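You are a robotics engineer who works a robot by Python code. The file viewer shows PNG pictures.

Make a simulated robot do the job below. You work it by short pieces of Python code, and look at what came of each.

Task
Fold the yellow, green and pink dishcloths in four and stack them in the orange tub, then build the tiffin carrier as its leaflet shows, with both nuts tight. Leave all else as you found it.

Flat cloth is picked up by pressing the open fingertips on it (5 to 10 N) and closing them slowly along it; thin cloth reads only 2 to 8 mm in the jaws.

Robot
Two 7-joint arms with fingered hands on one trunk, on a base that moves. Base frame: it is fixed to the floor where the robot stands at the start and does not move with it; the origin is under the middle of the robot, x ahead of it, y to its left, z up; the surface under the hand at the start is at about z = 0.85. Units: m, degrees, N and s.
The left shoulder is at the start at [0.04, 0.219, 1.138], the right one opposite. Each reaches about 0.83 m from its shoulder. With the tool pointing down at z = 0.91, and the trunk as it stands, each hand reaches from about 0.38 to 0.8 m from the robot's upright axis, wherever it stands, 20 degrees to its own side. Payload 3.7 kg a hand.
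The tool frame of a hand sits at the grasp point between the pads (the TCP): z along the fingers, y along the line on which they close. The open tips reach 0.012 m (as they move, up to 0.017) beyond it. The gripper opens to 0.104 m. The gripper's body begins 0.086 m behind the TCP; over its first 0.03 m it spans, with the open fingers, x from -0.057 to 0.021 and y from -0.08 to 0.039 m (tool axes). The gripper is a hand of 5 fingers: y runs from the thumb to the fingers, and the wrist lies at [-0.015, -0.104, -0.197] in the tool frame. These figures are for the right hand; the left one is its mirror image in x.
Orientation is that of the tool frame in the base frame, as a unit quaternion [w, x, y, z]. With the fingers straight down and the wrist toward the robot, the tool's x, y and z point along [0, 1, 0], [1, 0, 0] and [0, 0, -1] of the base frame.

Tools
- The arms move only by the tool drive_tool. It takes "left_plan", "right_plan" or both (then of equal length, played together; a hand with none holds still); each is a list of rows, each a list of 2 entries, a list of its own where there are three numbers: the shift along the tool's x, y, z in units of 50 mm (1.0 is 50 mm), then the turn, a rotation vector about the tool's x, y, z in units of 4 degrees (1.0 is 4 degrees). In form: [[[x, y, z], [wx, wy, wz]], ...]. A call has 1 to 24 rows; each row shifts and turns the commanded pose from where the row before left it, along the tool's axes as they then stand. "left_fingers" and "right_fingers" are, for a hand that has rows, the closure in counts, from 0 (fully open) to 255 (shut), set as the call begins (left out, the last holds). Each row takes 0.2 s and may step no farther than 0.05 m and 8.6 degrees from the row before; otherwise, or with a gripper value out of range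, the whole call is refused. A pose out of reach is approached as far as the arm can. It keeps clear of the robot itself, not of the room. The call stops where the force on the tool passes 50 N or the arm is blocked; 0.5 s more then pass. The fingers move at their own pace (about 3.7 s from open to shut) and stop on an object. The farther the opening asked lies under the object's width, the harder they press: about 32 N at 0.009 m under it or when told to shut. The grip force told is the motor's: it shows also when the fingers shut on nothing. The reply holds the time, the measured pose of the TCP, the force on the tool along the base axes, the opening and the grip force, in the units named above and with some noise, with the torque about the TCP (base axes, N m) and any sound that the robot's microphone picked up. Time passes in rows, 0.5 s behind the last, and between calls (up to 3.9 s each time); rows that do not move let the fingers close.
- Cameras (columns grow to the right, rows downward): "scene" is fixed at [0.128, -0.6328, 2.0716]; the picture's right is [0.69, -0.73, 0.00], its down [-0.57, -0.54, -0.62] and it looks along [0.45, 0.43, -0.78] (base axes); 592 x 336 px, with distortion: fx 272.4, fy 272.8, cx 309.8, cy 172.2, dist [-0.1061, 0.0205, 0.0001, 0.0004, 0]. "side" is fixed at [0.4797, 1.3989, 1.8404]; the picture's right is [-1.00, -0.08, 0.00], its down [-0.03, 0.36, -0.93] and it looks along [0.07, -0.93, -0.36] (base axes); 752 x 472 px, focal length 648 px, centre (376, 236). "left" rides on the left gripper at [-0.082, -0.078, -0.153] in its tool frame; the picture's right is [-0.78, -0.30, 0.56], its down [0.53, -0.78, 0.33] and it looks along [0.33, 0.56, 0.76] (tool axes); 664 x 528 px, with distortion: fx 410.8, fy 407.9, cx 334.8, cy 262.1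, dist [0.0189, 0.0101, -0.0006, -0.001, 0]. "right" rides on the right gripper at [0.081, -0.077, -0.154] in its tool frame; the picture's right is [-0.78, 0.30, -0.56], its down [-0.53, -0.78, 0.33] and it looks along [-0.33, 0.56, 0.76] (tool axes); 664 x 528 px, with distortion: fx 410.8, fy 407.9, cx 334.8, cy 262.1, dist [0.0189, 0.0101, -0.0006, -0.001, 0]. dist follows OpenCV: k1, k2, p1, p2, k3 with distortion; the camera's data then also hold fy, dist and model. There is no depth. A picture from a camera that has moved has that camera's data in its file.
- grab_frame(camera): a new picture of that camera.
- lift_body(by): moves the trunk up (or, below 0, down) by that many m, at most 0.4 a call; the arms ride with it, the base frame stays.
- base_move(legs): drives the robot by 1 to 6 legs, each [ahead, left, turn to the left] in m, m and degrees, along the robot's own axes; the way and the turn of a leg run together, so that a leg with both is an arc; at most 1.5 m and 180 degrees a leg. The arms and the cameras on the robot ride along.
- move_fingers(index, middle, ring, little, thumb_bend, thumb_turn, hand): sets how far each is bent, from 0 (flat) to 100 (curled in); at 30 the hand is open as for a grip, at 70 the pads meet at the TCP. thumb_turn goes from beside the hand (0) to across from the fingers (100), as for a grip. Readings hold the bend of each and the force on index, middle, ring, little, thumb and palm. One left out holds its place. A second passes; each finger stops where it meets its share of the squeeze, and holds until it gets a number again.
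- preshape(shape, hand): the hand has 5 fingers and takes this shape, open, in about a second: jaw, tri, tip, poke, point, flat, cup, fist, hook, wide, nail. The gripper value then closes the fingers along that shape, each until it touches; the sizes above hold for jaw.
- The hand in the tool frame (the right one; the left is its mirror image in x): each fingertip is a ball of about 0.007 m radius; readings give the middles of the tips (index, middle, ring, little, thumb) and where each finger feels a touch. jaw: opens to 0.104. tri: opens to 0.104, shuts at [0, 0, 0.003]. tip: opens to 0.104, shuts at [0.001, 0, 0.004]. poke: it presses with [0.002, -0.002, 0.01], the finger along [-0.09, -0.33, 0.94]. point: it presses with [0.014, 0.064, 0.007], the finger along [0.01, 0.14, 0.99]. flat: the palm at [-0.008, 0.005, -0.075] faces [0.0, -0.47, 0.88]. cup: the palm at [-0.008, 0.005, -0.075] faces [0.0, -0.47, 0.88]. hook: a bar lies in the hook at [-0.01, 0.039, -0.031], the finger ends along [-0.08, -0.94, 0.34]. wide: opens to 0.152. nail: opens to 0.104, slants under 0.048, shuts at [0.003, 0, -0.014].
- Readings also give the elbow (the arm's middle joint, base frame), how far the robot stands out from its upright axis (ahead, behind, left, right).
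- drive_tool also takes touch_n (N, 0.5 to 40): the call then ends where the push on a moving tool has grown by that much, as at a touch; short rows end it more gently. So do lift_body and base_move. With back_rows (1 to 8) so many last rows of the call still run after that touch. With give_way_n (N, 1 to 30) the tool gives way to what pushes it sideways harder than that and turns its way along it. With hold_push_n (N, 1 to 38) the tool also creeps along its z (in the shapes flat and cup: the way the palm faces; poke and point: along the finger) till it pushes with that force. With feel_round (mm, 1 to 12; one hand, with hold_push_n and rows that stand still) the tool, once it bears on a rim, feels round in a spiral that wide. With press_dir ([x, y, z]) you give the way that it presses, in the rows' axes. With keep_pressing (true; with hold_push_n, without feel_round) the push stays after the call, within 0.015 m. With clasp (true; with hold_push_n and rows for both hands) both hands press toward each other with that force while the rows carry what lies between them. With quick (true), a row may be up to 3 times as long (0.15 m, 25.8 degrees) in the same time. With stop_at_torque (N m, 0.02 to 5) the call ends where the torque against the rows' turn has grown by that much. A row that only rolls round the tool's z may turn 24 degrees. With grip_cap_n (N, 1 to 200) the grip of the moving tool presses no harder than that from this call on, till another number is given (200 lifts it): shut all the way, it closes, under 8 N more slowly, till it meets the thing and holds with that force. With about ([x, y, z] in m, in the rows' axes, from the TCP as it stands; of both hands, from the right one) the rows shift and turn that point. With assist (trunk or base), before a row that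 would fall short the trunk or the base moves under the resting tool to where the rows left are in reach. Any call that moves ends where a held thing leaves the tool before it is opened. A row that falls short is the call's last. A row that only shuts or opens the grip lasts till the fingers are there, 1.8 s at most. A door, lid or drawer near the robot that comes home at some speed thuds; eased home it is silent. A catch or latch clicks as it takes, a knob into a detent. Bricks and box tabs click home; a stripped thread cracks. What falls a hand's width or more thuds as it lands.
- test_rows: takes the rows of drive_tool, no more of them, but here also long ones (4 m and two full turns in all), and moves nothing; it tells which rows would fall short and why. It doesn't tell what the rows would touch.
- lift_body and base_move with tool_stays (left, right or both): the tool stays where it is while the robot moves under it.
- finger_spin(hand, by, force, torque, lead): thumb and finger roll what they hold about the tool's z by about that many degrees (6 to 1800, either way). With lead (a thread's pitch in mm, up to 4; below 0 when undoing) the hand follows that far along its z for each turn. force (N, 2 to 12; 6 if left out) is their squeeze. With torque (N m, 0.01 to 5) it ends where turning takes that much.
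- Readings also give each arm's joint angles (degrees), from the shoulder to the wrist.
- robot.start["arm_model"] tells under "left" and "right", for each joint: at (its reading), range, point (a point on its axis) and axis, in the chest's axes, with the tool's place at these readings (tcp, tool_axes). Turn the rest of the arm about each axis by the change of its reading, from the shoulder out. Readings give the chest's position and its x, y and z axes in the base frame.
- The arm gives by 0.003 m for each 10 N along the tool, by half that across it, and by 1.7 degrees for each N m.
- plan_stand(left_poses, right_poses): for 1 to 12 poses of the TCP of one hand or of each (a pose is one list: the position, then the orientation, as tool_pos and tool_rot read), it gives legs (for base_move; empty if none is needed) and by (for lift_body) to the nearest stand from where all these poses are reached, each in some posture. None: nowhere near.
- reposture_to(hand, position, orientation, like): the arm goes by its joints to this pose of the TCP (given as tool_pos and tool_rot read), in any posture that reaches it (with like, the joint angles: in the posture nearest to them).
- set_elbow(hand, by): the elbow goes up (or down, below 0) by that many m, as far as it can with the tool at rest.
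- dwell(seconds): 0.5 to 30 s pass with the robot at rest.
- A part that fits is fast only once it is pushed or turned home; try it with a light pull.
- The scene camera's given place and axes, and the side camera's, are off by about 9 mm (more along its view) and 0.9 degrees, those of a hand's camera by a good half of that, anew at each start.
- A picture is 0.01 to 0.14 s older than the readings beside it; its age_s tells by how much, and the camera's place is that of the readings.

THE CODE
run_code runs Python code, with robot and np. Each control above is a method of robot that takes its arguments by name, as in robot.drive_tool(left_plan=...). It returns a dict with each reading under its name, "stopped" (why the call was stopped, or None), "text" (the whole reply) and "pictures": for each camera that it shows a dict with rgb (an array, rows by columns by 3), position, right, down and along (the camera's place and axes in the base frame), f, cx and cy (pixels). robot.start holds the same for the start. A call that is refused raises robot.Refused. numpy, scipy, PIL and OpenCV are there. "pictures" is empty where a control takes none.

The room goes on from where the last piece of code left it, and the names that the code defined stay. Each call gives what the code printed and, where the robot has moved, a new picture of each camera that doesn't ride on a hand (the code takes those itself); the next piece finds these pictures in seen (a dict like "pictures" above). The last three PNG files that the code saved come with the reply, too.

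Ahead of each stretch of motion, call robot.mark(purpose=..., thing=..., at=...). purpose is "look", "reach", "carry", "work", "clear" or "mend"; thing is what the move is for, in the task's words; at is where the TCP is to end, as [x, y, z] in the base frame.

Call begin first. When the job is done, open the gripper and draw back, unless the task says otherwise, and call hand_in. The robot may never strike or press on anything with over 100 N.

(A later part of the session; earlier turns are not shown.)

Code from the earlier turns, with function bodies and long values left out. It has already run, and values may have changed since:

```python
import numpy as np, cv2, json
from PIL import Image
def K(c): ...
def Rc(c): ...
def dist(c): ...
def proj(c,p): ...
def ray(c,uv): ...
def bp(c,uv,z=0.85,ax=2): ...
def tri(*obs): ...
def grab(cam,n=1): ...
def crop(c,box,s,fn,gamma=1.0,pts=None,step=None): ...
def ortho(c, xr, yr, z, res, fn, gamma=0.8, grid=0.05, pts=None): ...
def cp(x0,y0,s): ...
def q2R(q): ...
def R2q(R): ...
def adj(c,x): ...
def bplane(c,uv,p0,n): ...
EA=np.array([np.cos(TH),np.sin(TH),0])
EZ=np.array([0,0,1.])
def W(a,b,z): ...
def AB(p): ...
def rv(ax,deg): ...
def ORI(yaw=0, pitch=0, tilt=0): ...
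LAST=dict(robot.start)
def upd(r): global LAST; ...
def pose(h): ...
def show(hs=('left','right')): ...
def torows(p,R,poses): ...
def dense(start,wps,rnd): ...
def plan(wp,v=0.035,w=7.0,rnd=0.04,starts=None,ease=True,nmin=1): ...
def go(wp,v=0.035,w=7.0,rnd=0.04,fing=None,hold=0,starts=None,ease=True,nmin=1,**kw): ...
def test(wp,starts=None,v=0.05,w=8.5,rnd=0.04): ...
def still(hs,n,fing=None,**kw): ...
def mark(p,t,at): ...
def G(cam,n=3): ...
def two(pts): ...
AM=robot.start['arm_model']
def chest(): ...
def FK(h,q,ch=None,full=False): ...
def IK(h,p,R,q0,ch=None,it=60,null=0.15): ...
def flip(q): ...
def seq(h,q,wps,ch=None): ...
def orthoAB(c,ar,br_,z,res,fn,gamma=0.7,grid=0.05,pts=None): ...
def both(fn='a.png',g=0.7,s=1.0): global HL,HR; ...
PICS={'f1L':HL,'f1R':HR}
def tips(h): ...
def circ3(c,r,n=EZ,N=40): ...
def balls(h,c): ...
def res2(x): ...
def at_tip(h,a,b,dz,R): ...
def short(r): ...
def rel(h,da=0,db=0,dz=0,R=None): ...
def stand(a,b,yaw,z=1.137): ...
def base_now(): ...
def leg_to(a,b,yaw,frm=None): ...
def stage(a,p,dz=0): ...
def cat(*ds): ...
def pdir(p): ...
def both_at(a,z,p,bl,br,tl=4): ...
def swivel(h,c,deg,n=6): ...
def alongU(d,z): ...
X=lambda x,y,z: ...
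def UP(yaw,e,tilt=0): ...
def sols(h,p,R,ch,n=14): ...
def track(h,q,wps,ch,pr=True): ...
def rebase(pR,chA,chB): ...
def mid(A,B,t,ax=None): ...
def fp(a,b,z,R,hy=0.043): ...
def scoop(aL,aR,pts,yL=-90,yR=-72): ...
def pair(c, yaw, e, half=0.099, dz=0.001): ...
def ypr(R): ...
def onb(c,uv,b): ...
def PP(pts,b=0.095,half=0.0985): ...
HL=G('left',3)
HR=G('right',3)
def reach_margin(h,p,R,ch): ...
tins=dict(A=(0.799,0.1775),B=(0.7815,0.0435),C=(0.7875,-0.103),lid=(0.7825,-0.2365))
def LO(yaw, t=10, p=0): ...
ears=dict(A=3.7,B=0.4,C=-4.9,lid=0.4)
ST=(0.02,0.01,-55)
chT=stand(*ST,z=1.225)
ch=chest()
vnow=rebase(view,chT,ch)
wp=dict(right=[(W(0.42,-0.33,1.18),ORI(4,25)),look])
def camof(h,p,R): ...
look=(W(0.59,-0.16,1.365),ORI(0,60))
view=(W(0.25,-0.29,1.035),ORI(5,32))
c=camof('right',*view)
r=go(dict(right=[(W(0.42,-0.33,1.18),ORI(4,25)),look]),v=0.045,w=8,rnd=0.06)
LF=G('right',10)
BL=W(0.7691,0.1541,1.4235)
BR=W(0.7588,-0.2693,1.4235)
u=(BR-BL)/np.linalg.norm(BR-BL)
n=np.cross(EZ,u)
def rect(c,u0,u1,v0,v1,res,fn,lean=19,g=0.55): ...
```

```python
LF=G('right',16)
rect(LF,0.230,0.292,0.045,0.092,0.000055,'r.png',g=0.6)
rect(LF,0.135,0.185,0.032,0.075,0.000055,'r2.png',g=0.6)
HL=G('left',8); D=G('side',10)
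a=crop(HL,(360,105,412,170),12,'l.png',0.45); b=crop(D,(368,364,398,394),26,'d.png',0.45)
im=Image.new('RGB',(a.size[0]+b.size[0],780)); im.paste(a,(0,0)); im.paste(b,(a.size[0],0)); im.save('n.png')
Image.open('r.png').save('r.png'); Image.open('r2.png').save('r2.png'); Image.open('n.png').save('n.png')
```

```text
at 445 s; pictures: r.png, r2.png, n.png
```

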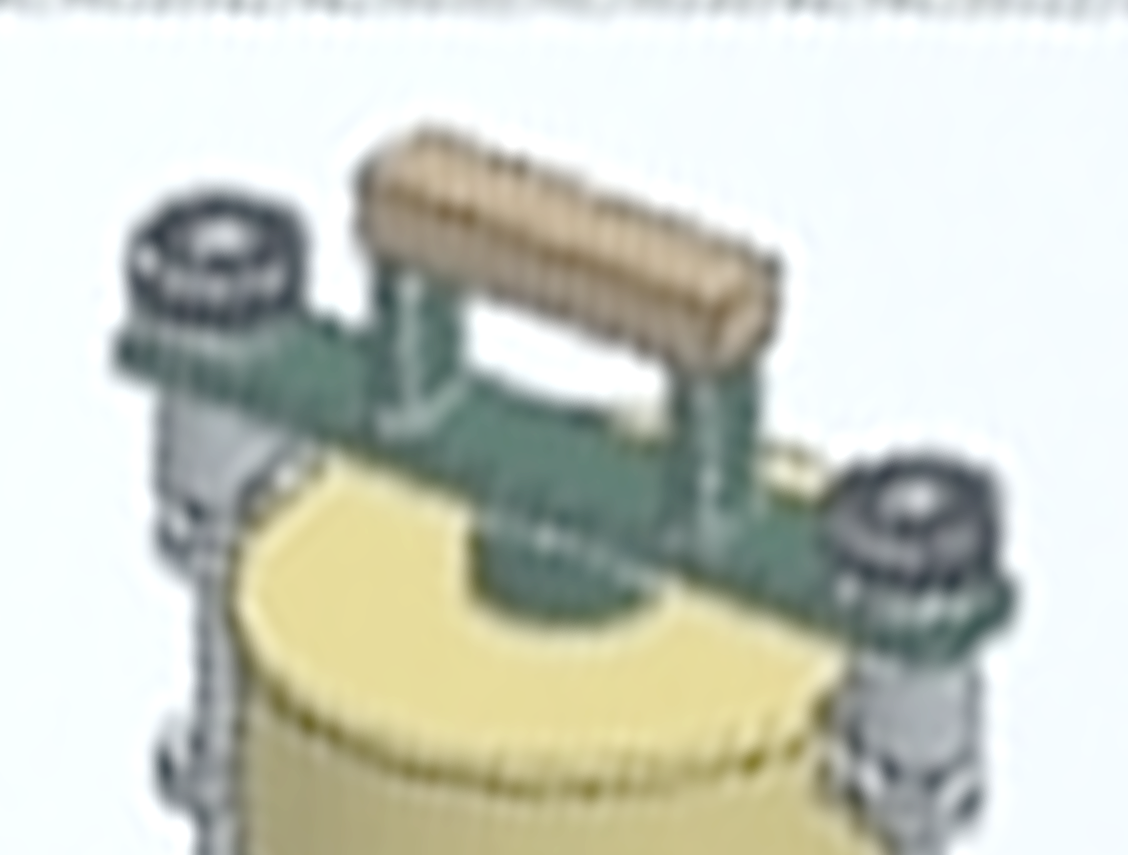

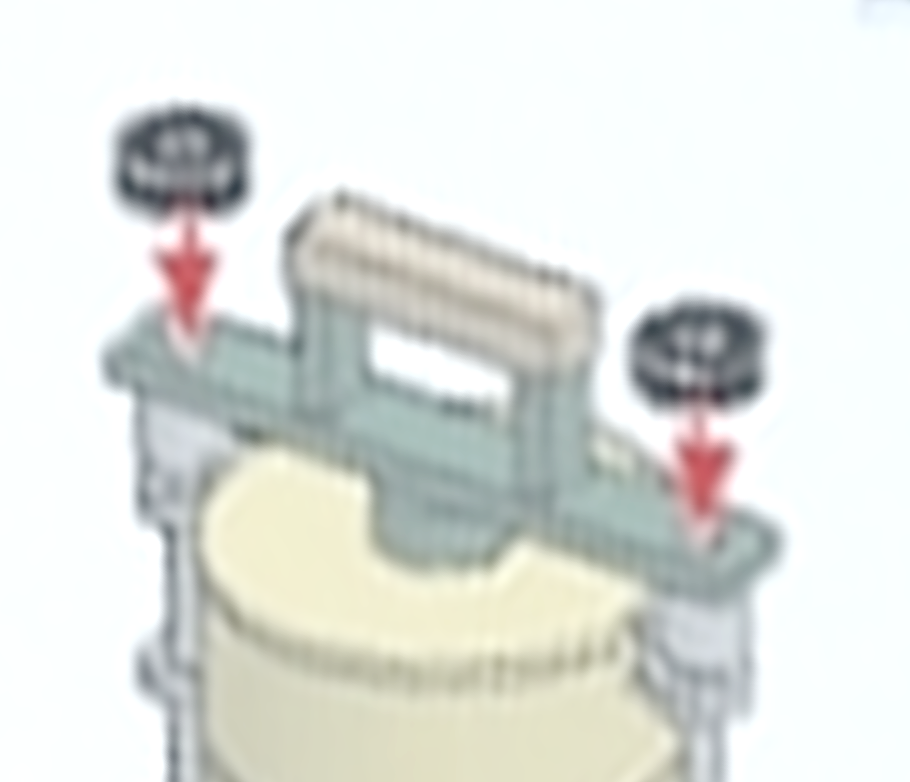

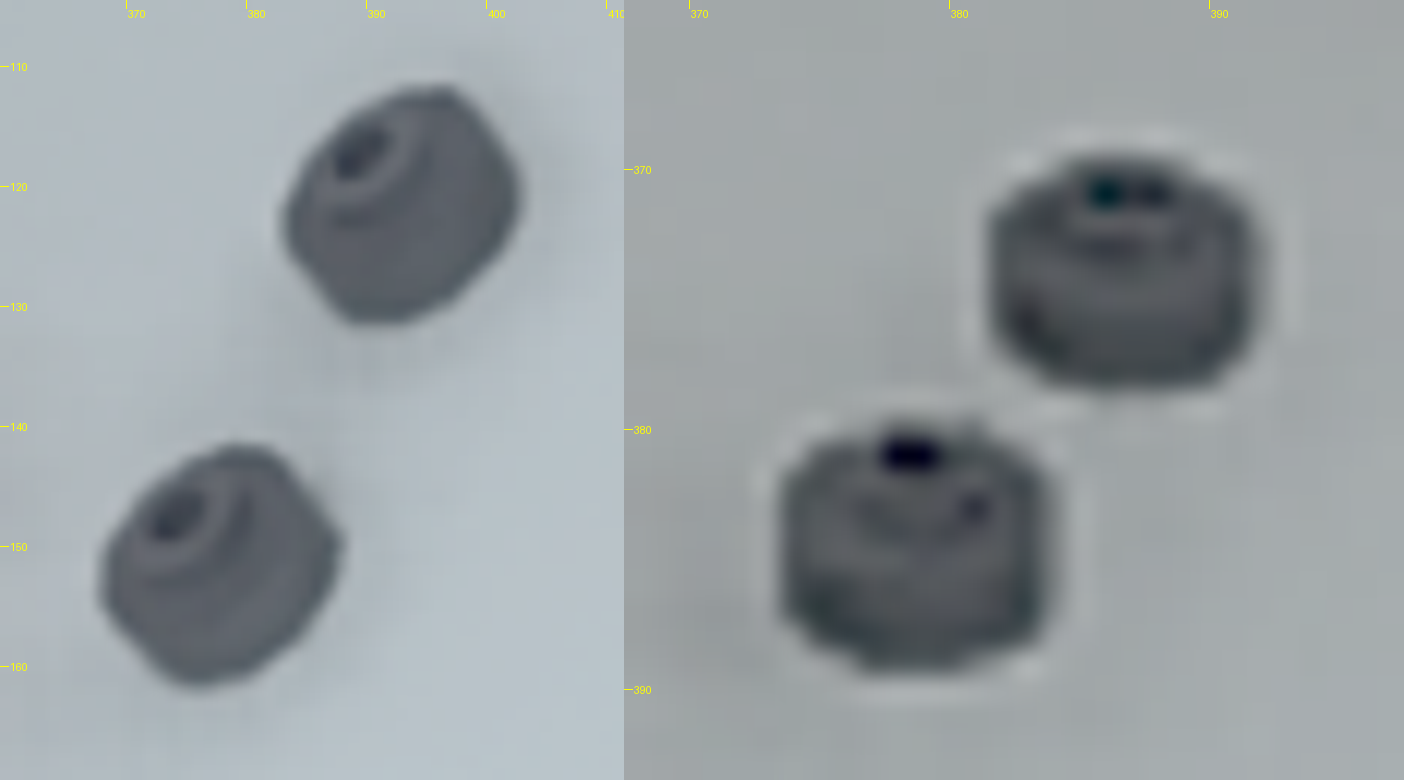

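```python
ch=chest(); vnow=rebase(view,chT,ch); print(AB(vnow[0]))
track('right',np.array(LAST['right_joint angles']),[(W(0.36,-0.03,1.2),ORI(35,40)),vnow],ch)
mark('reach','first tin',W(0.799,0.1775,0.885))
r=go(dict(right=[(W(0.36,-0.03,1.2),ORI(35,40)),vnow]),v=0.048,w=8.4,rnd=0.06); print(short(r)); show('right')
leg=leg_to(*ST); print(leg)
r=upd(robot.base_move(legs=[leg])); show(); print(AB(base_now()[0]))
both('a.png')
```

```text
[0.2448 0.053  1.0383]
  right [ 0.36 -0.03  1.2 ] [ 77.  53. -62. 128.  41. -49.  52.] err 0.000 step 8 elb [ 0.1  -0.42  1.19] wr [ 0.2  -0.16  1.28]
  right [0.24 0.05 1.04] [ 61.  49. -77. 134.  33. -35.  40.] err 0.000 step 3 elb [ 0.1  -0.41  1.13] wr [ 0.16 -0.12  1.15]
[]
t 449.2 stopped: None base [-0.1293, 0.0612, -10.2] chest z 1.2295
  right xyz [0.2501 0.012  1.0385] abz [0.2449 0.0523 1.0385] F [-0.2, 0.3, 0.0] T [-0.03, -0.01, -0.05] open 0.0287 grip 0.1 ff [0.1, 0.0, 0.0, 0.0, 0.1, 0.0] 
     q [61.3, 49.1, -77.2, 134.5, 32.1, -34.7, 41.4] elbow [0.0289, -0.4189, 1.1272]
[0.15878019637734603, 0.04957809848885615, -54.099999999999994]
t 452.4 stopped: None base [0.0235, 0.0111, -63.8] chest z 1.2294
  left xyz [ 0.5124 -0.2696  1.1206] abz [ 0.5492 -0.1833  1.1206] F [0.1, 0.1, 0.2] T [0.02, -0.02, 0.0] open 0.0954 grip 0.0 ff [0.0, 0.0, 0.1, 0.0, 0.0, 0.0] 
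     q [104.3, 76.2, -92.2, 101.2, 113.5, -62.3, -26.7] elbow [0.5479, 0.1241, 1.2531]
  right xyz [ 0.2041 -0.3214  1.0388] abz [ 0.2534 -0.2842  1.0388] F [0.3, 0.2, 0.1] T [-0.01, 0.05, -0.02] open 0.0287 grip 0.1 ff [0.0, 0.0, 0.1, 0.0, 0.0, 0.0] 
     q [61.2, 49.2, -77.2, 134.7, 32.1, -34.7, 41.4] elbow [-0.2731, -0.3999, 1.127]
[0.0214 0.0148 0.    ]
at 454 s; pictures: scene, side, a.png
```

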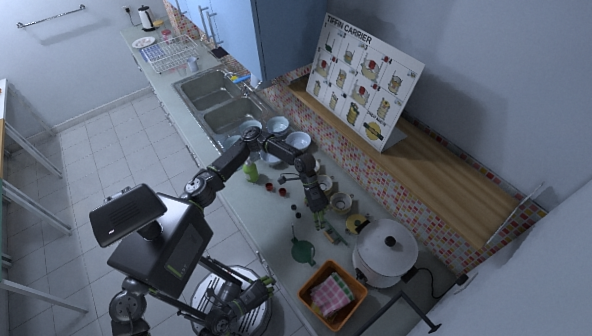

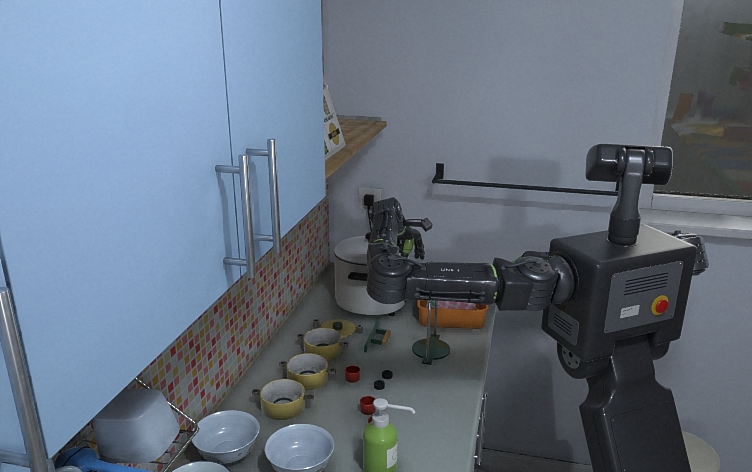

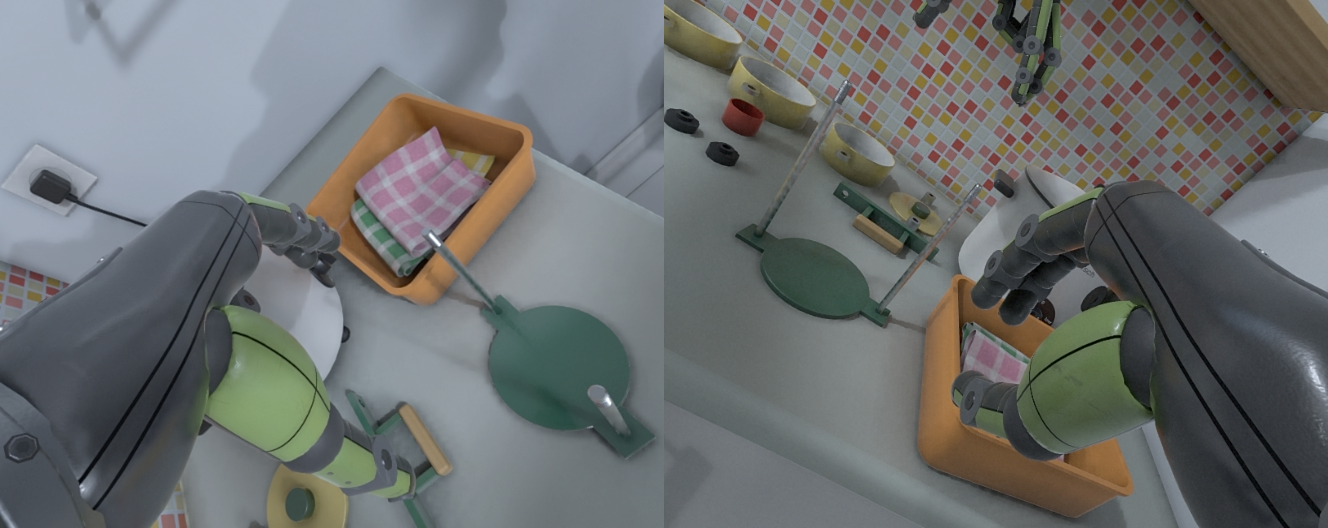

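```python
HL=G('left',4); HR=G('right',4); PICS['frameL']=HL; PICS['frameR']=HR
def sheet(items,fn,g=0.7,cols=None):
    ims=[]
    for c,uv,rad,s,*pp in items:
        u,v=int(round(uv[0])),int(round(uv[1]))
        ims.append(crop(c,(u-rad,v-rad,u+rad,v+rad),s,'/tmp/_x.png',g,pts=(pp[0] if pp else None),step=(5 if s>=10 else 10 if s>=4 else 20)))
    cols=cols or len(ims); w=max(i.size[0] for i in ims); h=max(i.size[1] for i in ims); rows=(len(ims)+cols-1)//cols
    im=Image.new('RGB',(w*cols,h*rows))
    for k,i in enumerate(ims): im.paste(i,((k%cols)*w,(k//cols)*h))
    im.save(fn)
sheet([(HL,(597,394),20,10),(HL,(428,234),20,10),(HL,(622,430),20,10),(HL,(497,309),20,10),(HR,(183,85),20,10),(HR,(313,188),20,10),(HR,(95,234),20,10),(HR,(217,309),20,10)],'a.png',cols=4)
```

```text
at 459 s; pictures: _x.png, a.png
```

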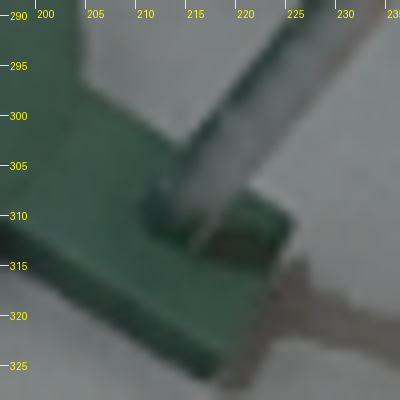

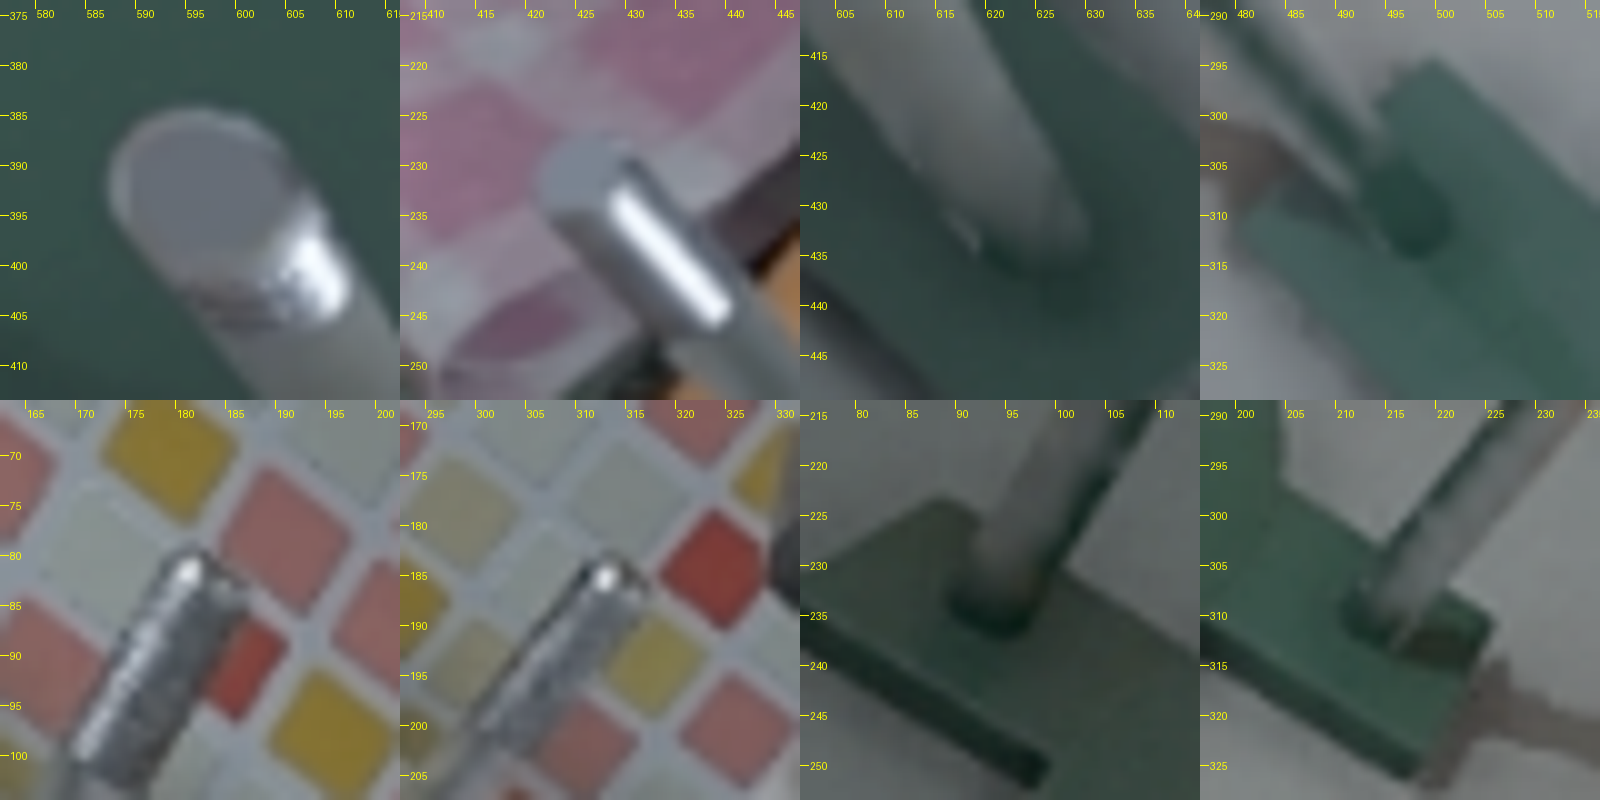

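```python
RT={}
for k,a,b in [('Lt',(596.8,392.5),(184.8,81.5)),('Rt',(425.7,231.2),(315.3,185)),('Lf',(624.3,432.5),(93.5,234)),('Rf',(498,311),(214.3,310))]:
    p,res=tri((HL,a),(HR,b)); RT[k]=p; print(k,AB(p),res,'depthL',(p-HL['position'])@HL['along'],'depthR',(p-HR['position'])@HR['along'])
print(np.linalg.norm(RT['Lt']-RT['Rt']),np.linalg.norm(RT['Lf']-RT['Rf']))
for k,a,z in [('Lt',(596.8,392.5),1.04),('Rt',(425.7,231.2),1.04),('Lf',(624.3,432.5),0.854),('Rf',(498,311),0.854)]: print(k,AB(bp(HL,a,z)[0]))
ch=chest(); q=np.array(LAST['left_joint angles'])
def cyc(k,q):
    a,b=tins[k]; y=-80+ears[k]
    return track('left',q,[(W(a,b,0.99),LO(y)),(W(a,b,0.882),LO(y)),(W(a-0.02,b,1.0),LO(y)),(W(0.6,b/2-0.07,1.11),LO(-35)),(W(0.48,-0.187,1.09),LO(10)),(W(0.48,-0.187,0.886),LO(10)),(W(0.48,-0.187,1.1),LO(10))],ch)
for k in 'ABC': print(k); q=cyc(k,q)
```

```text
Lt [ 0.4845 -0.121   1.0348] [0.0031 0.0031] depthL 0.1945992308012934 depthR 0.3554765708610977
Rt [ 0.4854 -0.2618  1.0345] [0.0029 0.0029] depthL 0.29086101072087006 depthR 0.39016195783601426
Lf [ 0.485  -0.1214  0.852 ] [0.0051 0.0051] depthL 0.32474414970791154 depthR 0.4204004494344875
Rf [ 0.4862 -0.2627  0.8522] [0.0046 0.0046] depthL 0.4211095893011896 depthR 0.45536343850253685
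0.14077722394776598 0.14130270636193173
Lt [ 0.4856 -0.123   1.04  ]
Rt [ 0.4857 -0.2612  1.04  ]
Lf [ 0.4867 -0.126   0.854 ]
Rf [ 0.4871 -0.2668  0.854 ]
A
  left [0.8  0.18 0.99] [  96.   97. -104.   55.  127.  -61.  -79.] err 0.000 step 9 elb [0.47 0.31 1.22] wr [0.76 0.27 1.19]
  left [0.8  0.18 0.88] [  79.   88. -122.   46.  162.  -49. -103.] err 0.026 step 13 elb [0.49 0.27 1.21] wr [0.76 0.27 1.08]
  left [0.78 0.18 1.  ] [ 91. 102. -97.  63. 124. -60. -74.] err 0.000 step 15 elb [0.45 0.33 1.23] wr [0.74 0.27 1.2 ]
  left [0.6  0.02 1.11] [ 77. 105. -62. 130.  70. -79.  43.] err 0.000 step 18 elb [0.44 0.34 1.25] wr [0.5  0.06 1.31]
  left [ 0.48 -0.19  1.09] [ 113.   41. -107.  112.   82. -113.  125.] err 0.021 step 21 elb [0.52 0.03 1.32] wr [ 0.38 -0.22  1.29]
  left [ 0.48 -0.19  0.89] [  90.   36. -119.  106.   63.  -96.  137.] err 0.000 step 4 elb [ 0.52 -0.    1.22] wr [ 0.38 -0.22  1.08]
  left [ 0.48 -0.19  1.1 ] [ 116.   40. -109.  111.   84. -112.  124.] err 0.000 step 4 elb [0.51 0.04 1.33] wr [ 0.38 -0.22  1.3 ]
B
  left [0.78 0.04 0.99] [ 109.   91. -117.   69.  118.  -52.  -61.] err 0.000 step 22 elb [0.49 0.28 1.23] wr [0.74 0.14 1.19]
  left [0.78 0.04 0.88] [  88.   83. -122.   62.  147.  -36.  -82.] err 0.000 step 12 elb [0.51 0.25 1.22] wr [0.74 0.14 1.08]
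  left [0.76 0.04 1.  ] [ 105.   94. -109.   77.  113.  -53.  -55.] err 0.000 step 16 elb [0.48 0.3  1.22] wr [0.72 0.14 1.2 ]
  left [ 0.6  -0.05  1.11] [106.  90. -89. 126.  65. -88.  49.] err 0.000 step 21 elb [0.49 0.28 1.24] wr [ 0.5  -0.    1.31]
  left [ 0.48 -0.19  1.09] [ 113.   41. -107.  112.   82. -113.  125.] err 0.003 step 14 elb [0.52 0.03 1.32] wr [ 0.38 -0.22  1.29]
  left [ 0.48 -0.19  0.89] [  90.   36. -119.  106.   63.  -96.  137.] err 0.000 step 4 elb [ 0.52 -0.    1.22] wr [ 0.38 -0.22  1.08]
  left [ 0.48 -0.19  1.1 ] [ 116.   40. -109.  111.   84. -112.  124.] err 0.000 step 4 elb [0.51 0.04 1.33] wr [ 0.38 -0.22  1.3 ]
C
  left [ 0.79 -0.1   0.99] [  93.   70. -104.   59.  120.  -49.  -56.] err 0.000 step 24 elb [0.53 0.18 1.23] wr [ 0.76 -0.    1.19]
  left [ 0.79 -0.1   0.88] [ 74.  65. -98.  50. 131. -40. -69.] err 0.000 step 7 elb [0.53 0.15 1.18] wr [ 0.76 -0.    1.08]
  left [ 0.77 -0.1   1.  ] [ 92.  74. -99.  67. 113. -50. -49.] err 0.000 step 8 elb [0.53 0.2  1.23] wr [ 0.74 -0.    1.2 ]
  left [ 0.6  -0.12  1.11] [108.  76. -94. 118.  63. -88.  57.] err 0.000 step 20 elb [0.52 0.21 1.26] wr [ 0.5  -0.08  1.31]
  left [ 0.48 -0.19  1.09] [ 113.   41. -107.  112.   82. -113.  125.] err 0.002 step 12 elb [0.52 0.03 1.32] wr [ 0.38 -0.22  1.29]
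  left [ 0.48 -0.19  0.89] [  90.   36. -119.  106.   63.  -96.  137.] err 0.000 step 4 elb [ 0.52 -0.    1.22] wr [ 0.38 -0.22  1.08]
  left [ 0.48 -0.19  1.1 ] [ 116.   40. -109.  111.   84. -112.  124.] err 0.000 step 4 elb [0.51 0.04 1.33] wr [ 0.38 -0.22  1.3 ]
at 459 s; pictures: none, as the robot has not moved
```

```python
def nullscan(h,p,R,q0,ch,steps=40):
    q,e,a=IK(h,p,R,q0,ch,it=80,null=0.0); out=[]; rg=np.array(AM[h]['range'])
    if e>0.002 or a>1: return []
    for sgn in (1,-1):
        qq=q.copy(); prev=None
        for k in range(steps):
            pp,RR_,pts,axs=FK(h,qq,ch,True); out.append((qq.copy(),AB(pts[3]),np.min(np.minimum(qq-rg[:,0],rg[:,1]-qq))))
            J=np.r_[np.cross(axs,pp-pts).T,0.2*axs.T]; nv=np.linalg.svd(J)[2][-1]
            nv*= np.sign(nv@prev) if prev is not None else sgn*np.sign(nv[2]); prev=nv
            qq,e,a=IK(h,p,R,qq+6*nv,ch,it=6,null=0)
            if e>0.002 or a>0.7: break
    return out
def best(h,p,R,q0,ch,lab=''):
    o=nullscan(h,p,R,q0,ch)
    if not o: print(lab,'no'); return None
    b=max(o,key=lambda x:x[2]); print(lab,np.round(b[0]),'elb',np.round(b[1],2),'margin %.0f'%b[2],'elbow z range %.2f %.2f'%(min(x[1][2] for x in o),max(x[1][2] for x in o))); return b[0]
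q0=np.array([113,41,-107,112,82,-105,125.])
for yaw in (10,0,-10):
    for t in (10,5):
        for z in (1.06,): best('left',W(0.485,-0.19,z),LO(yaw,t),q0,ch,f'yaw {yaw} t {t} z {z}')
q0=np.array([79,88,-110,46,150,-49,-90.])
for k in 'ABC':
    for yaw in (-80,-90):
        best('left',W(*tins[k],0.882),LO(yaw+ears[k],10),q0,ch,f'{k} {yaw}')
```

```text
yaw 10 t 10 z 1.06 [ 123.   35. -127.  111.   87.  -97.  128.] elb [0.49 0.02 1.37] margin 18 elbow z range 1.29 1.42
yaw 10 t 5 z 1.06 [ 124.   38. -126.  115.   84.  -96.  131.] elb [0.5  0.04 1.36] margin 19 elbow z range 1.28 1.42
yaw 0 t 10 z 1.06 [ 124.   38. -127.  116.   82.  -94.  121.] elb [0.5  0.04 1.37] margin 20 elbow z range 1.28 1.43
yaw 0 t 5 z 1.06 [ 125.   41. -127.  119.   79.  -92.  124.] elb [0.5  0.05 1.36] margin 20 elbow z range 1.26 1.42
yaw -10 t 10 z 1.06 [ 122.   42. -123.  120.   76.  -94.  113.] elb [0.51 0.05 1.35] margin 21 elbow z range 1.25 1.43
yaw -10 t 5 z 1.06 [ 123.   46. -123.  123.   73.  -91.  116.] elb [0.51 0.07 1.35] margin 21 elbow z range 1.23 1.42
A -80 no
A -90 [  10.   77.  -19.   33.  129.  -67. -102.] elb [0.49 0.26 1.16] margin 31 elbow z range 1.09 1.19
B -80 [  4.  71.  -4.  62. 101. -53. -66.] elb [0.48 0.26 1.13] margin 60 elbow z range 1.02 1.23
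B -90 [ 15.  72. -14.  54. 109. -60. -81.] elb [0.49 0.25 1.13] margin 52 elbow z range 1.03 1.22
C -80 [ 60.  64. -73.  50. 115. -45. -64.] elb [0.53 0.16 1.16] margin 48 elbow z range 1.04 1.22
C -90 [ 64.  61. -75.  41. 124. -53. -81.] elb [0.53 0.14 1.16] margin 39 elbow z range 1.07 1.20
at 459 s; pictures: none, as the robot has not moved
```

```python
a,b=tins['A']; y=-83+ears['A']
test(dict(left=[(W(a,b,0.96),LO(y)),(W(a,b,0.882),LO(y)),(W(a-0.01,b,0.97),LO(y)),(W(0.62,-0.1,1.08),LO(-25)),(W(0.56,-0.19,1.06),LO(7)),(W(0.485,-0.19,1.06),LO(7)),(W(0.485,-0.19,0.886),LO(7))]))
r=upd(robot.preshape(shape='wide',hand='left'))
r=go(dict(left=[(W(0.74,0.11,1.04),LO(-85)),(W(a,b,0.955),LO(y))]),v=0.045,w=8,rnd=0.06,fing={'left':50}); print(short(r)); show('left'); print(LAST['left_fingertips'])
HL=G('left',3); crop(HL,(0,0,664,528),2,'l.png',0.8)
```

```text
every row is in reach
left fingertips at the last pose, as now bent (base frame): [[0.507, -0.278, 0.881], [0.508, -0.261, 0.883], [0.443, -0.252, 0.945], [0.442, -0.241, 0.953], [0.39, -0.264, 0.884]]
[]
t 465.4 stopped: None base [0.0235, 0.0111, -63.8] chest z 1.2296
  left xyz [0.8174 0.0468 0.9551] abz [0.7991 0.1783 0.9551] F [0.2, 0.0, 0.5] T [0.04, 0.02, -0.01] open 0.1224 grip 0.0 ff [0.1, 0.1, 0.0, 0.1, 0.0, 0.0] 
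     q [97.7, 95.1, -115.0, 51.0, 137.7, -59.0, -88.4] elbow [0.5149, 0.222, 1.2209]
[[-0.0057, 0.0683, -0.0023], [0.0115, 0.0682, -0.0007], [0.0269, 0.0689, -0.0047], [0.0431, 0.0658, -0.025], [0.0, -0.0683, -0.0028]]
at 465 s; pictures: scene, side, l.png
```

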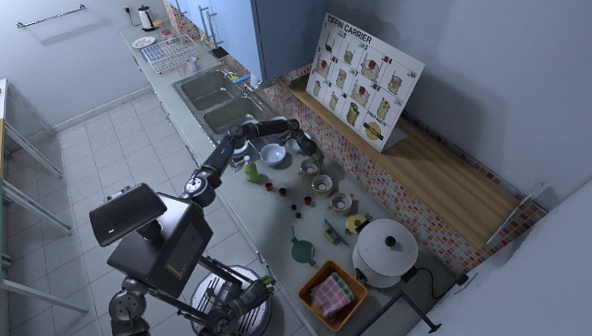

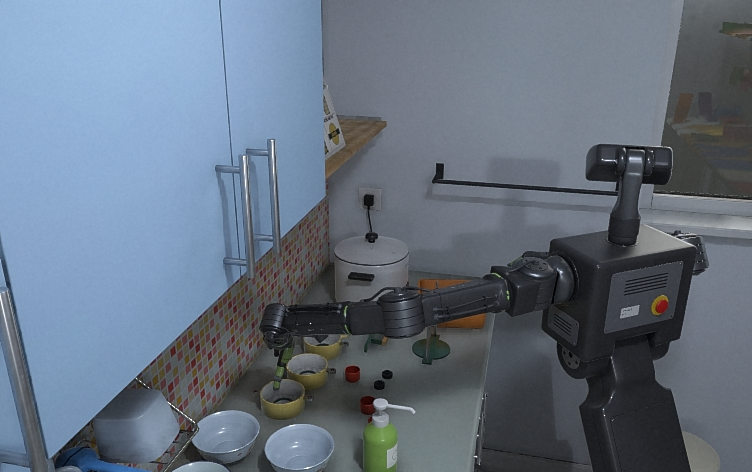

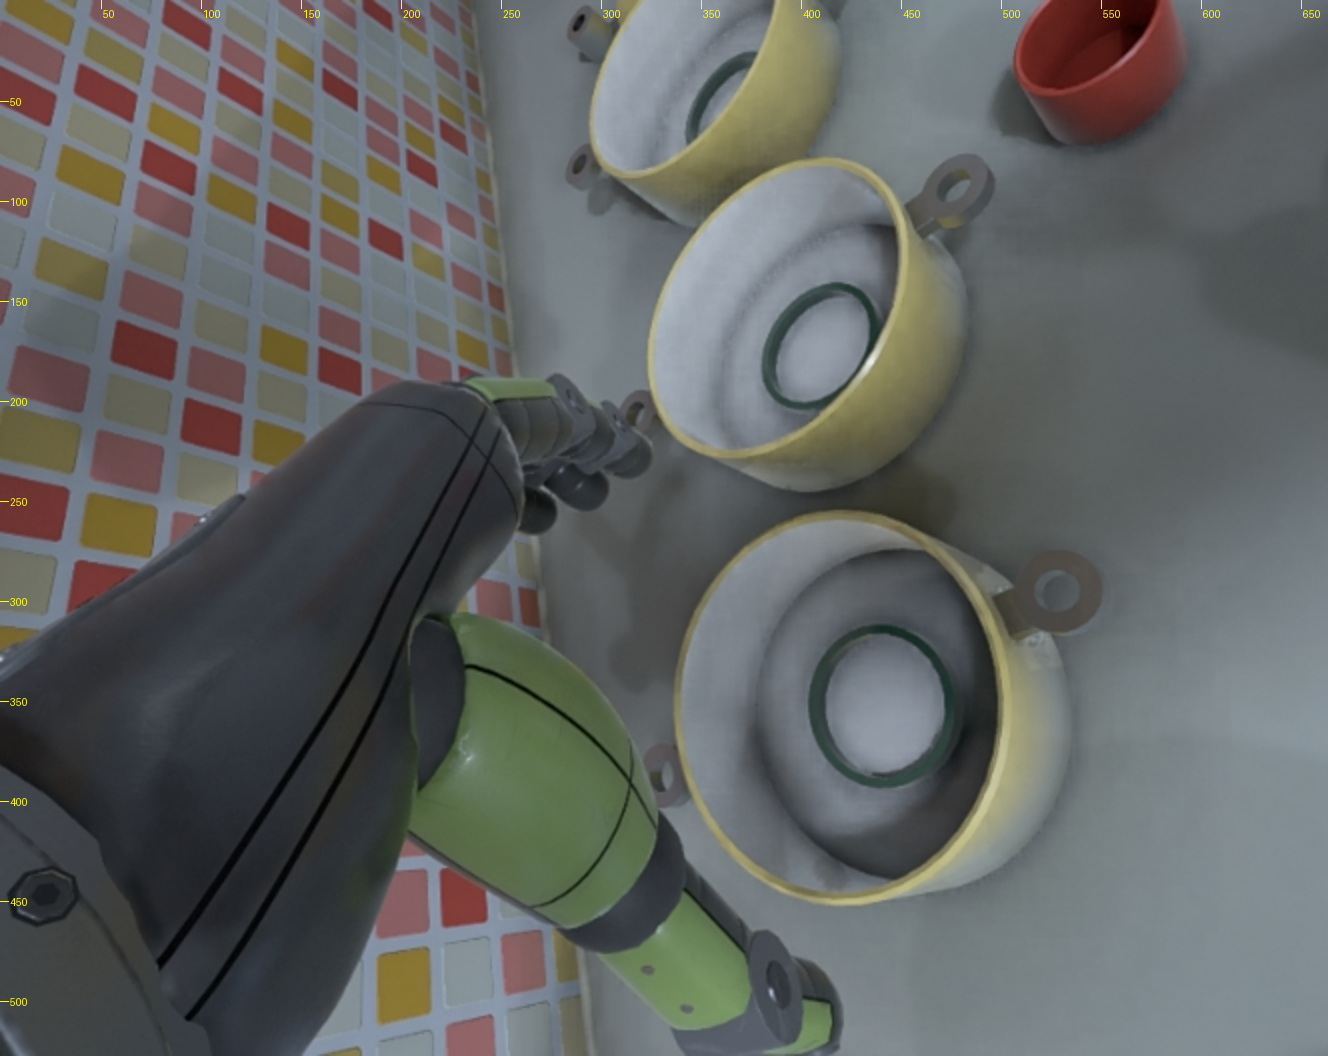

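```python
from scipy.optimize import least_squares
from scipy.ndimage import map_coordinates, gaussian_filter
def ring(c,r,ax=EZ,n=72,a0=0,a1=360):
    ax=np.array(ax,float); ax/=np.linalg.norm(ax); e1=EA-ax*(EA@ax); e1/=np.linalg.norm(e1); e2=np.cross(ax,e1)
    t=np.radians(np.linspace(a0,a1,n,endpoint=(a1-a0<360))); return c+r*(np.outer(np.cos(t),e1)+np.outer(np.sin(t),e2))
def edgepts(c,P,w=3.0,score=None,ridge=False):
    # snap projected curve points to the strongest colour edge along the curve normal
    uv=proj(c,P); t=np.gradient(uv,axis=0); nrm=np.c_[t[:,1],-t[:,0]]; nrm/=np.linalg.norm(nrm,axis=1)[:,None]
    im=c['rgb'].astype(float); s=np.arange(-w,w+.01,0.2); out=[]
    if score is not None: im=score(im)[...,None]
    im=gaussian_filter(im,(0.6,0.6,0))
    for p,n_ in zip(uv,nrm):
        q=p+np.outer(s,n_); v=np.stack([map_coordinates(im[...,k],[q[:,1],q[:,0]],order=3 if False else 1) for k in range(im.shape[2])],1)
        g=v[:,0] if ridge else np.linalg.norm(np.gradient(v,axis=0),axis=1)
        g=gaussian_filter(g,2.0); k=int(np.argmax(g)); out.append(q[k])
    return np.array(out)
def fitcirc(c,uv,z):
    P=bp(c,uv,z)[:,:2]; f=lambda x: np.linalg.norm(P-x[:2],axis=1)-x[2]
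    s=least_squares(f,np.r_[P.mean(0),0.02],loss='soft_l1',f_scale=0.0003); return np.r_[s.x[:2],z],s.x[2],np.std(f(s.x))
rim=[(337,350),(345,310),(370,272),(400,257),(425,254.5),(455,262),(338,375),(355,412),(385,442),(420,452),(445,448)]
for z in (0.895,0.90,0.905): 
    c_,r_,s_=fitcirc(HL,rim,z); print(z,AB(c_),r_,s_)
for z in (0.882,0.887,0.892):
    e1=bp(HL,(529,294.7),z)[0]; e2=bp(HL,(332,387),z)[0]; print(z,AB(e1),AB(e2),AB((e1+e2)/2),np.linalg.norm(e1-e2))
for z in (0.853,0.857,0.861):
    c_,r_,s_=fitcirc(HL,[(403.5,351),(440,311),(478,350),(442,392),(415,322),(467,322),(467,382),(414,380)],z); print('ring',z,AB(c_),r_,s_)
sheet([(HL,(529,295),32,9),(HL,(332,387),32,9),(HL,(441,352),48,6)],'a.png')
```

```text
0.895 [0.8036 0.1734 0.895 ] 0.055039440829636604 0.0005593533778533512
0.9 [0.8006 0.1748 0.9   ] 0.053679866907476725 0.0005452950804895363
0.905 [0.7975 0.1763 0.905 ] 0.05232031677107059 0.0005312424167759018
0.882 [0.7348 0.1671 0.882 ] [0.878  0.1775 0.882 ] [0.8064 0.1723 0.882 ] 0.1436189373025204
0.887 [0.7335 0.1686 0.887 ] [0.8734 0.1788 0.887 ] [0.8035 0.1737 0.887 ] 0.14028600902315297
0.892 [0.7323 0.1701 0.892 ] [0.8689 0.1801 0.892 ] [0.8006 0.1751 0.892 ] 0.1369530807437855
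ring 0.853 [0.8071 0.1713 0.853 ] 0.02657306776028946 0.0004154973043345609
ring 0.857 [0.805  0.1723 0.857 ] 0.026137795095306875 0.00040854786114236335
ring 0.861 [0.803  0.1733 0.861 ] 0.025702515900553384 0.0004016013315526356
at 465 s; pictures: _x.png, a.png
```

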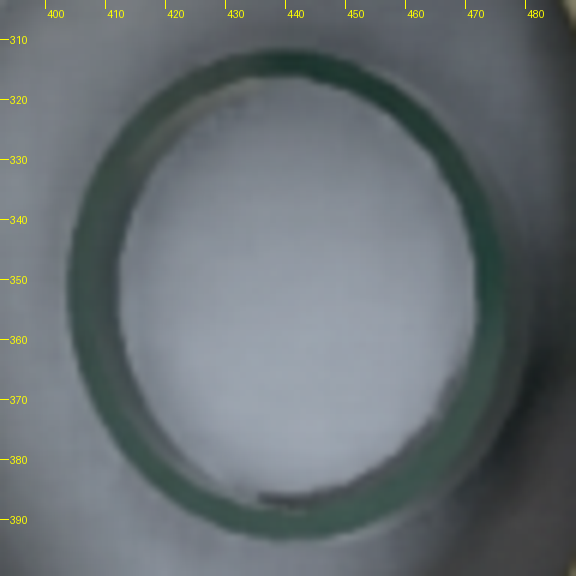

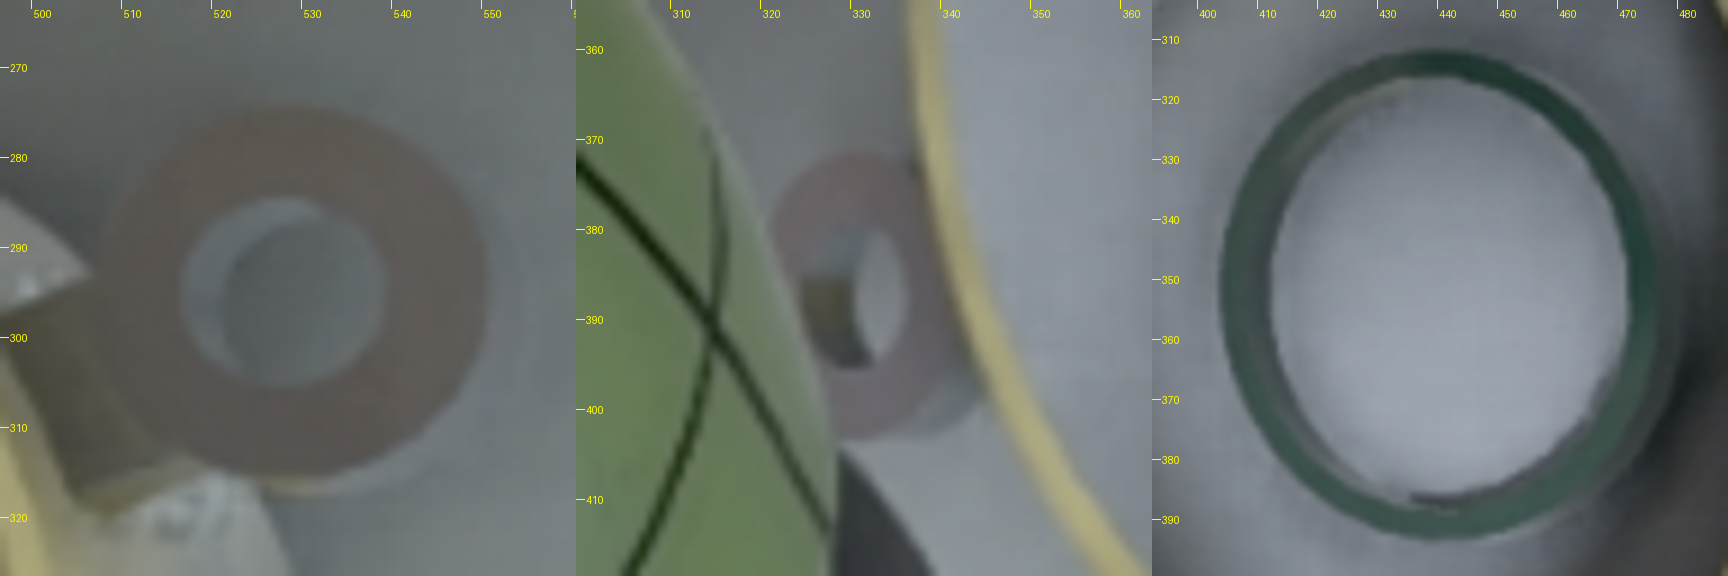

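```python
y=-83+4.2
r=go(dict(right=[],left=[(W(0.799,0.1733,0.925),LO(y)),(W(0.799,0.1733,0.882),LO(y))]) if False else dict(left=[(W(0.799,0.1733,0.925),LO(y)),(W(0.799,0.1733,0.882),LO(y))]),v=0.015,rnd=0.01); print(short(r)); show('left')
HL0=G('left',1)
r=still('left',5,fing={'left':255},grip_cap_n=15); show('left'); print(LAST['left_fingertips'])
HL=G('left',2)
a=np.hstack([HL0['rgb'],HL['rgb']]); Image.fromarray(((a/255.)**0.75*255).astype(np.uint8)).save('a.png')
```

```text
[]
t 467.4 stopped: None base [0.0235, 0.0111, -63.8] chest z 1.2291
  left xyz [0.8158 0.0402 0.8822] abz [0.7986 0.1715 0.8822] F [0.0, 0.2, 0.5] T [0.02, 0.0, -0.01] open 0.1224 grip 0.1 ff [0.1, 0.0, 0.0, 0.1, 0.0, 0.0] 
     q [51.6, 87.2, -90.8, 44.2, 163.3, -51.6, -103.1] elbow [0.5298, 0.188, 1.207]
t 469.9 stopped: None base [0.0235, 0.0111, -63.8] chest z 1.229
  left xyz [0.816  0.0412 0.8839] abz [0.7986 0.1725 0.8839] F [-0.8, 0.9, 4.7] T [-0.1, 0.03, 0.04] open 0.107 grip 14.7 ff [19.8, 5.8, 1.2, 0.1, 26.2, 0.0] 
     q [51.7, 87.3, -90.8, 44.0, 163.3, -51.9, -102.9] elbow [0.53, 0.189, 1.208]
[[-0.0055, 0.0615, 0.0019], [0.011, 0.0538, 0.004], [0.0288, 0.0502, 0.0006], [0.0426, 0.052, -0.0163], [-0.0008, -0.0658, -0.0007]]
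at 470 s; pictures: scene, side, a.png
```

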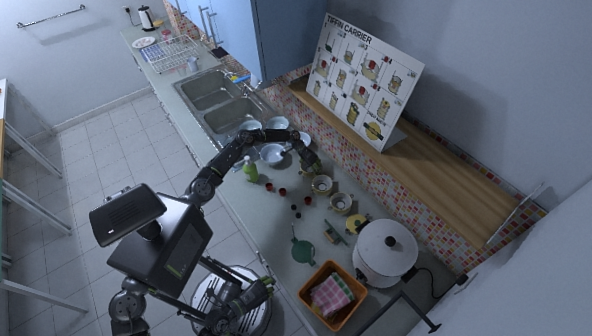

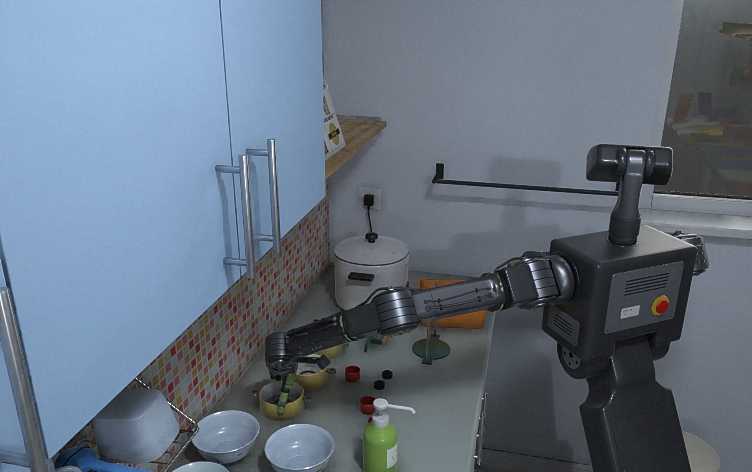

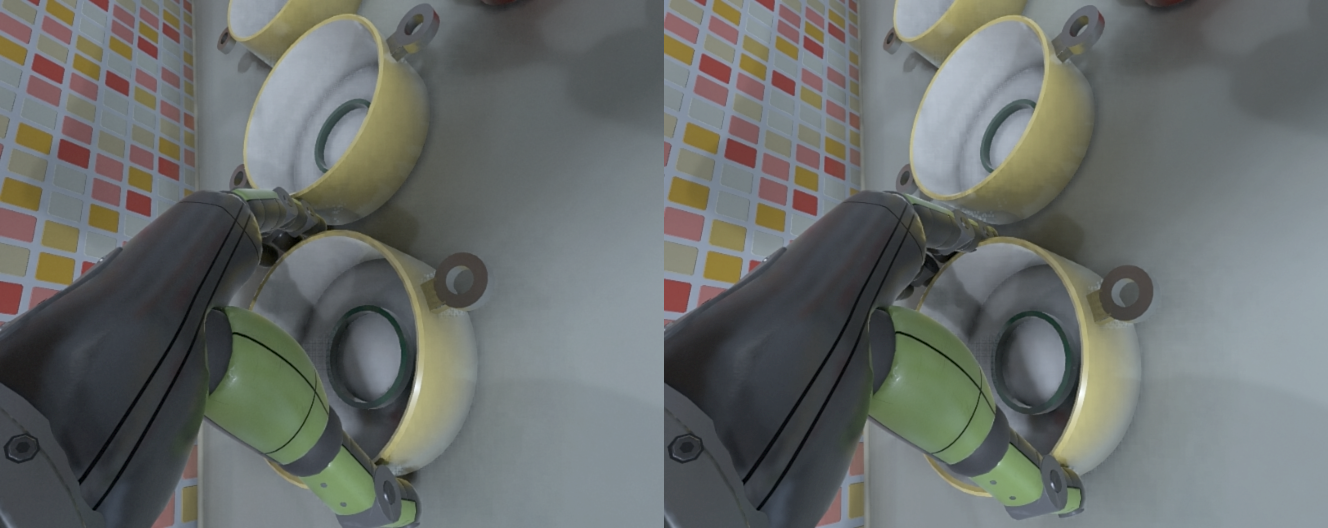

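```python
mark('carry','first tin',W(0.485,-0.19,0.888))
r=go(dict(left=[rel('left',-0.003,0,0.04),(W(0.775,0.16,0.96),LO(y+3))]),v=0.02,rnd=0.02); print(short(r)); show('left'); print(LAST['left_fingertips'])
HL=G('left',3); crop(HL,(220,200,520,528),3,'l.png',0.75)
D=G('side',3); crop(D,(240,320,350,430),7,'d.png',0.75)
```

```text
[]
t 471.5 stopped: None base [0.0235, 0.0111, -63.8] chest z 1.2291
  left xyz [0.7903 0.032  0.958 ] abz [0.7747 0.1593 0.958 ] F [-0.4, -0.1, -0.8] T [0.04, -0.05, 0.02] open 0.1072 grip 15.2 ff [19.3, 5.9, 1.2, 0.2, 25.7, 0.0] 
     q [55.3, 100.6, -81.5, 65.9, 144.3, -47.3, -82.9] elbow [0.5038, 0.2399, 1.2539]
[[-0.0075, 0.0607, 0.0019], [0.011, 0.0538, 0.004], [0.027, 0.051, 0.0006], [0.0426, 0.052, -0.0163], [-0.0005, -0.0648, -0.0015]]
at 472 s; pictures: scene, side, l.png, d.png
```

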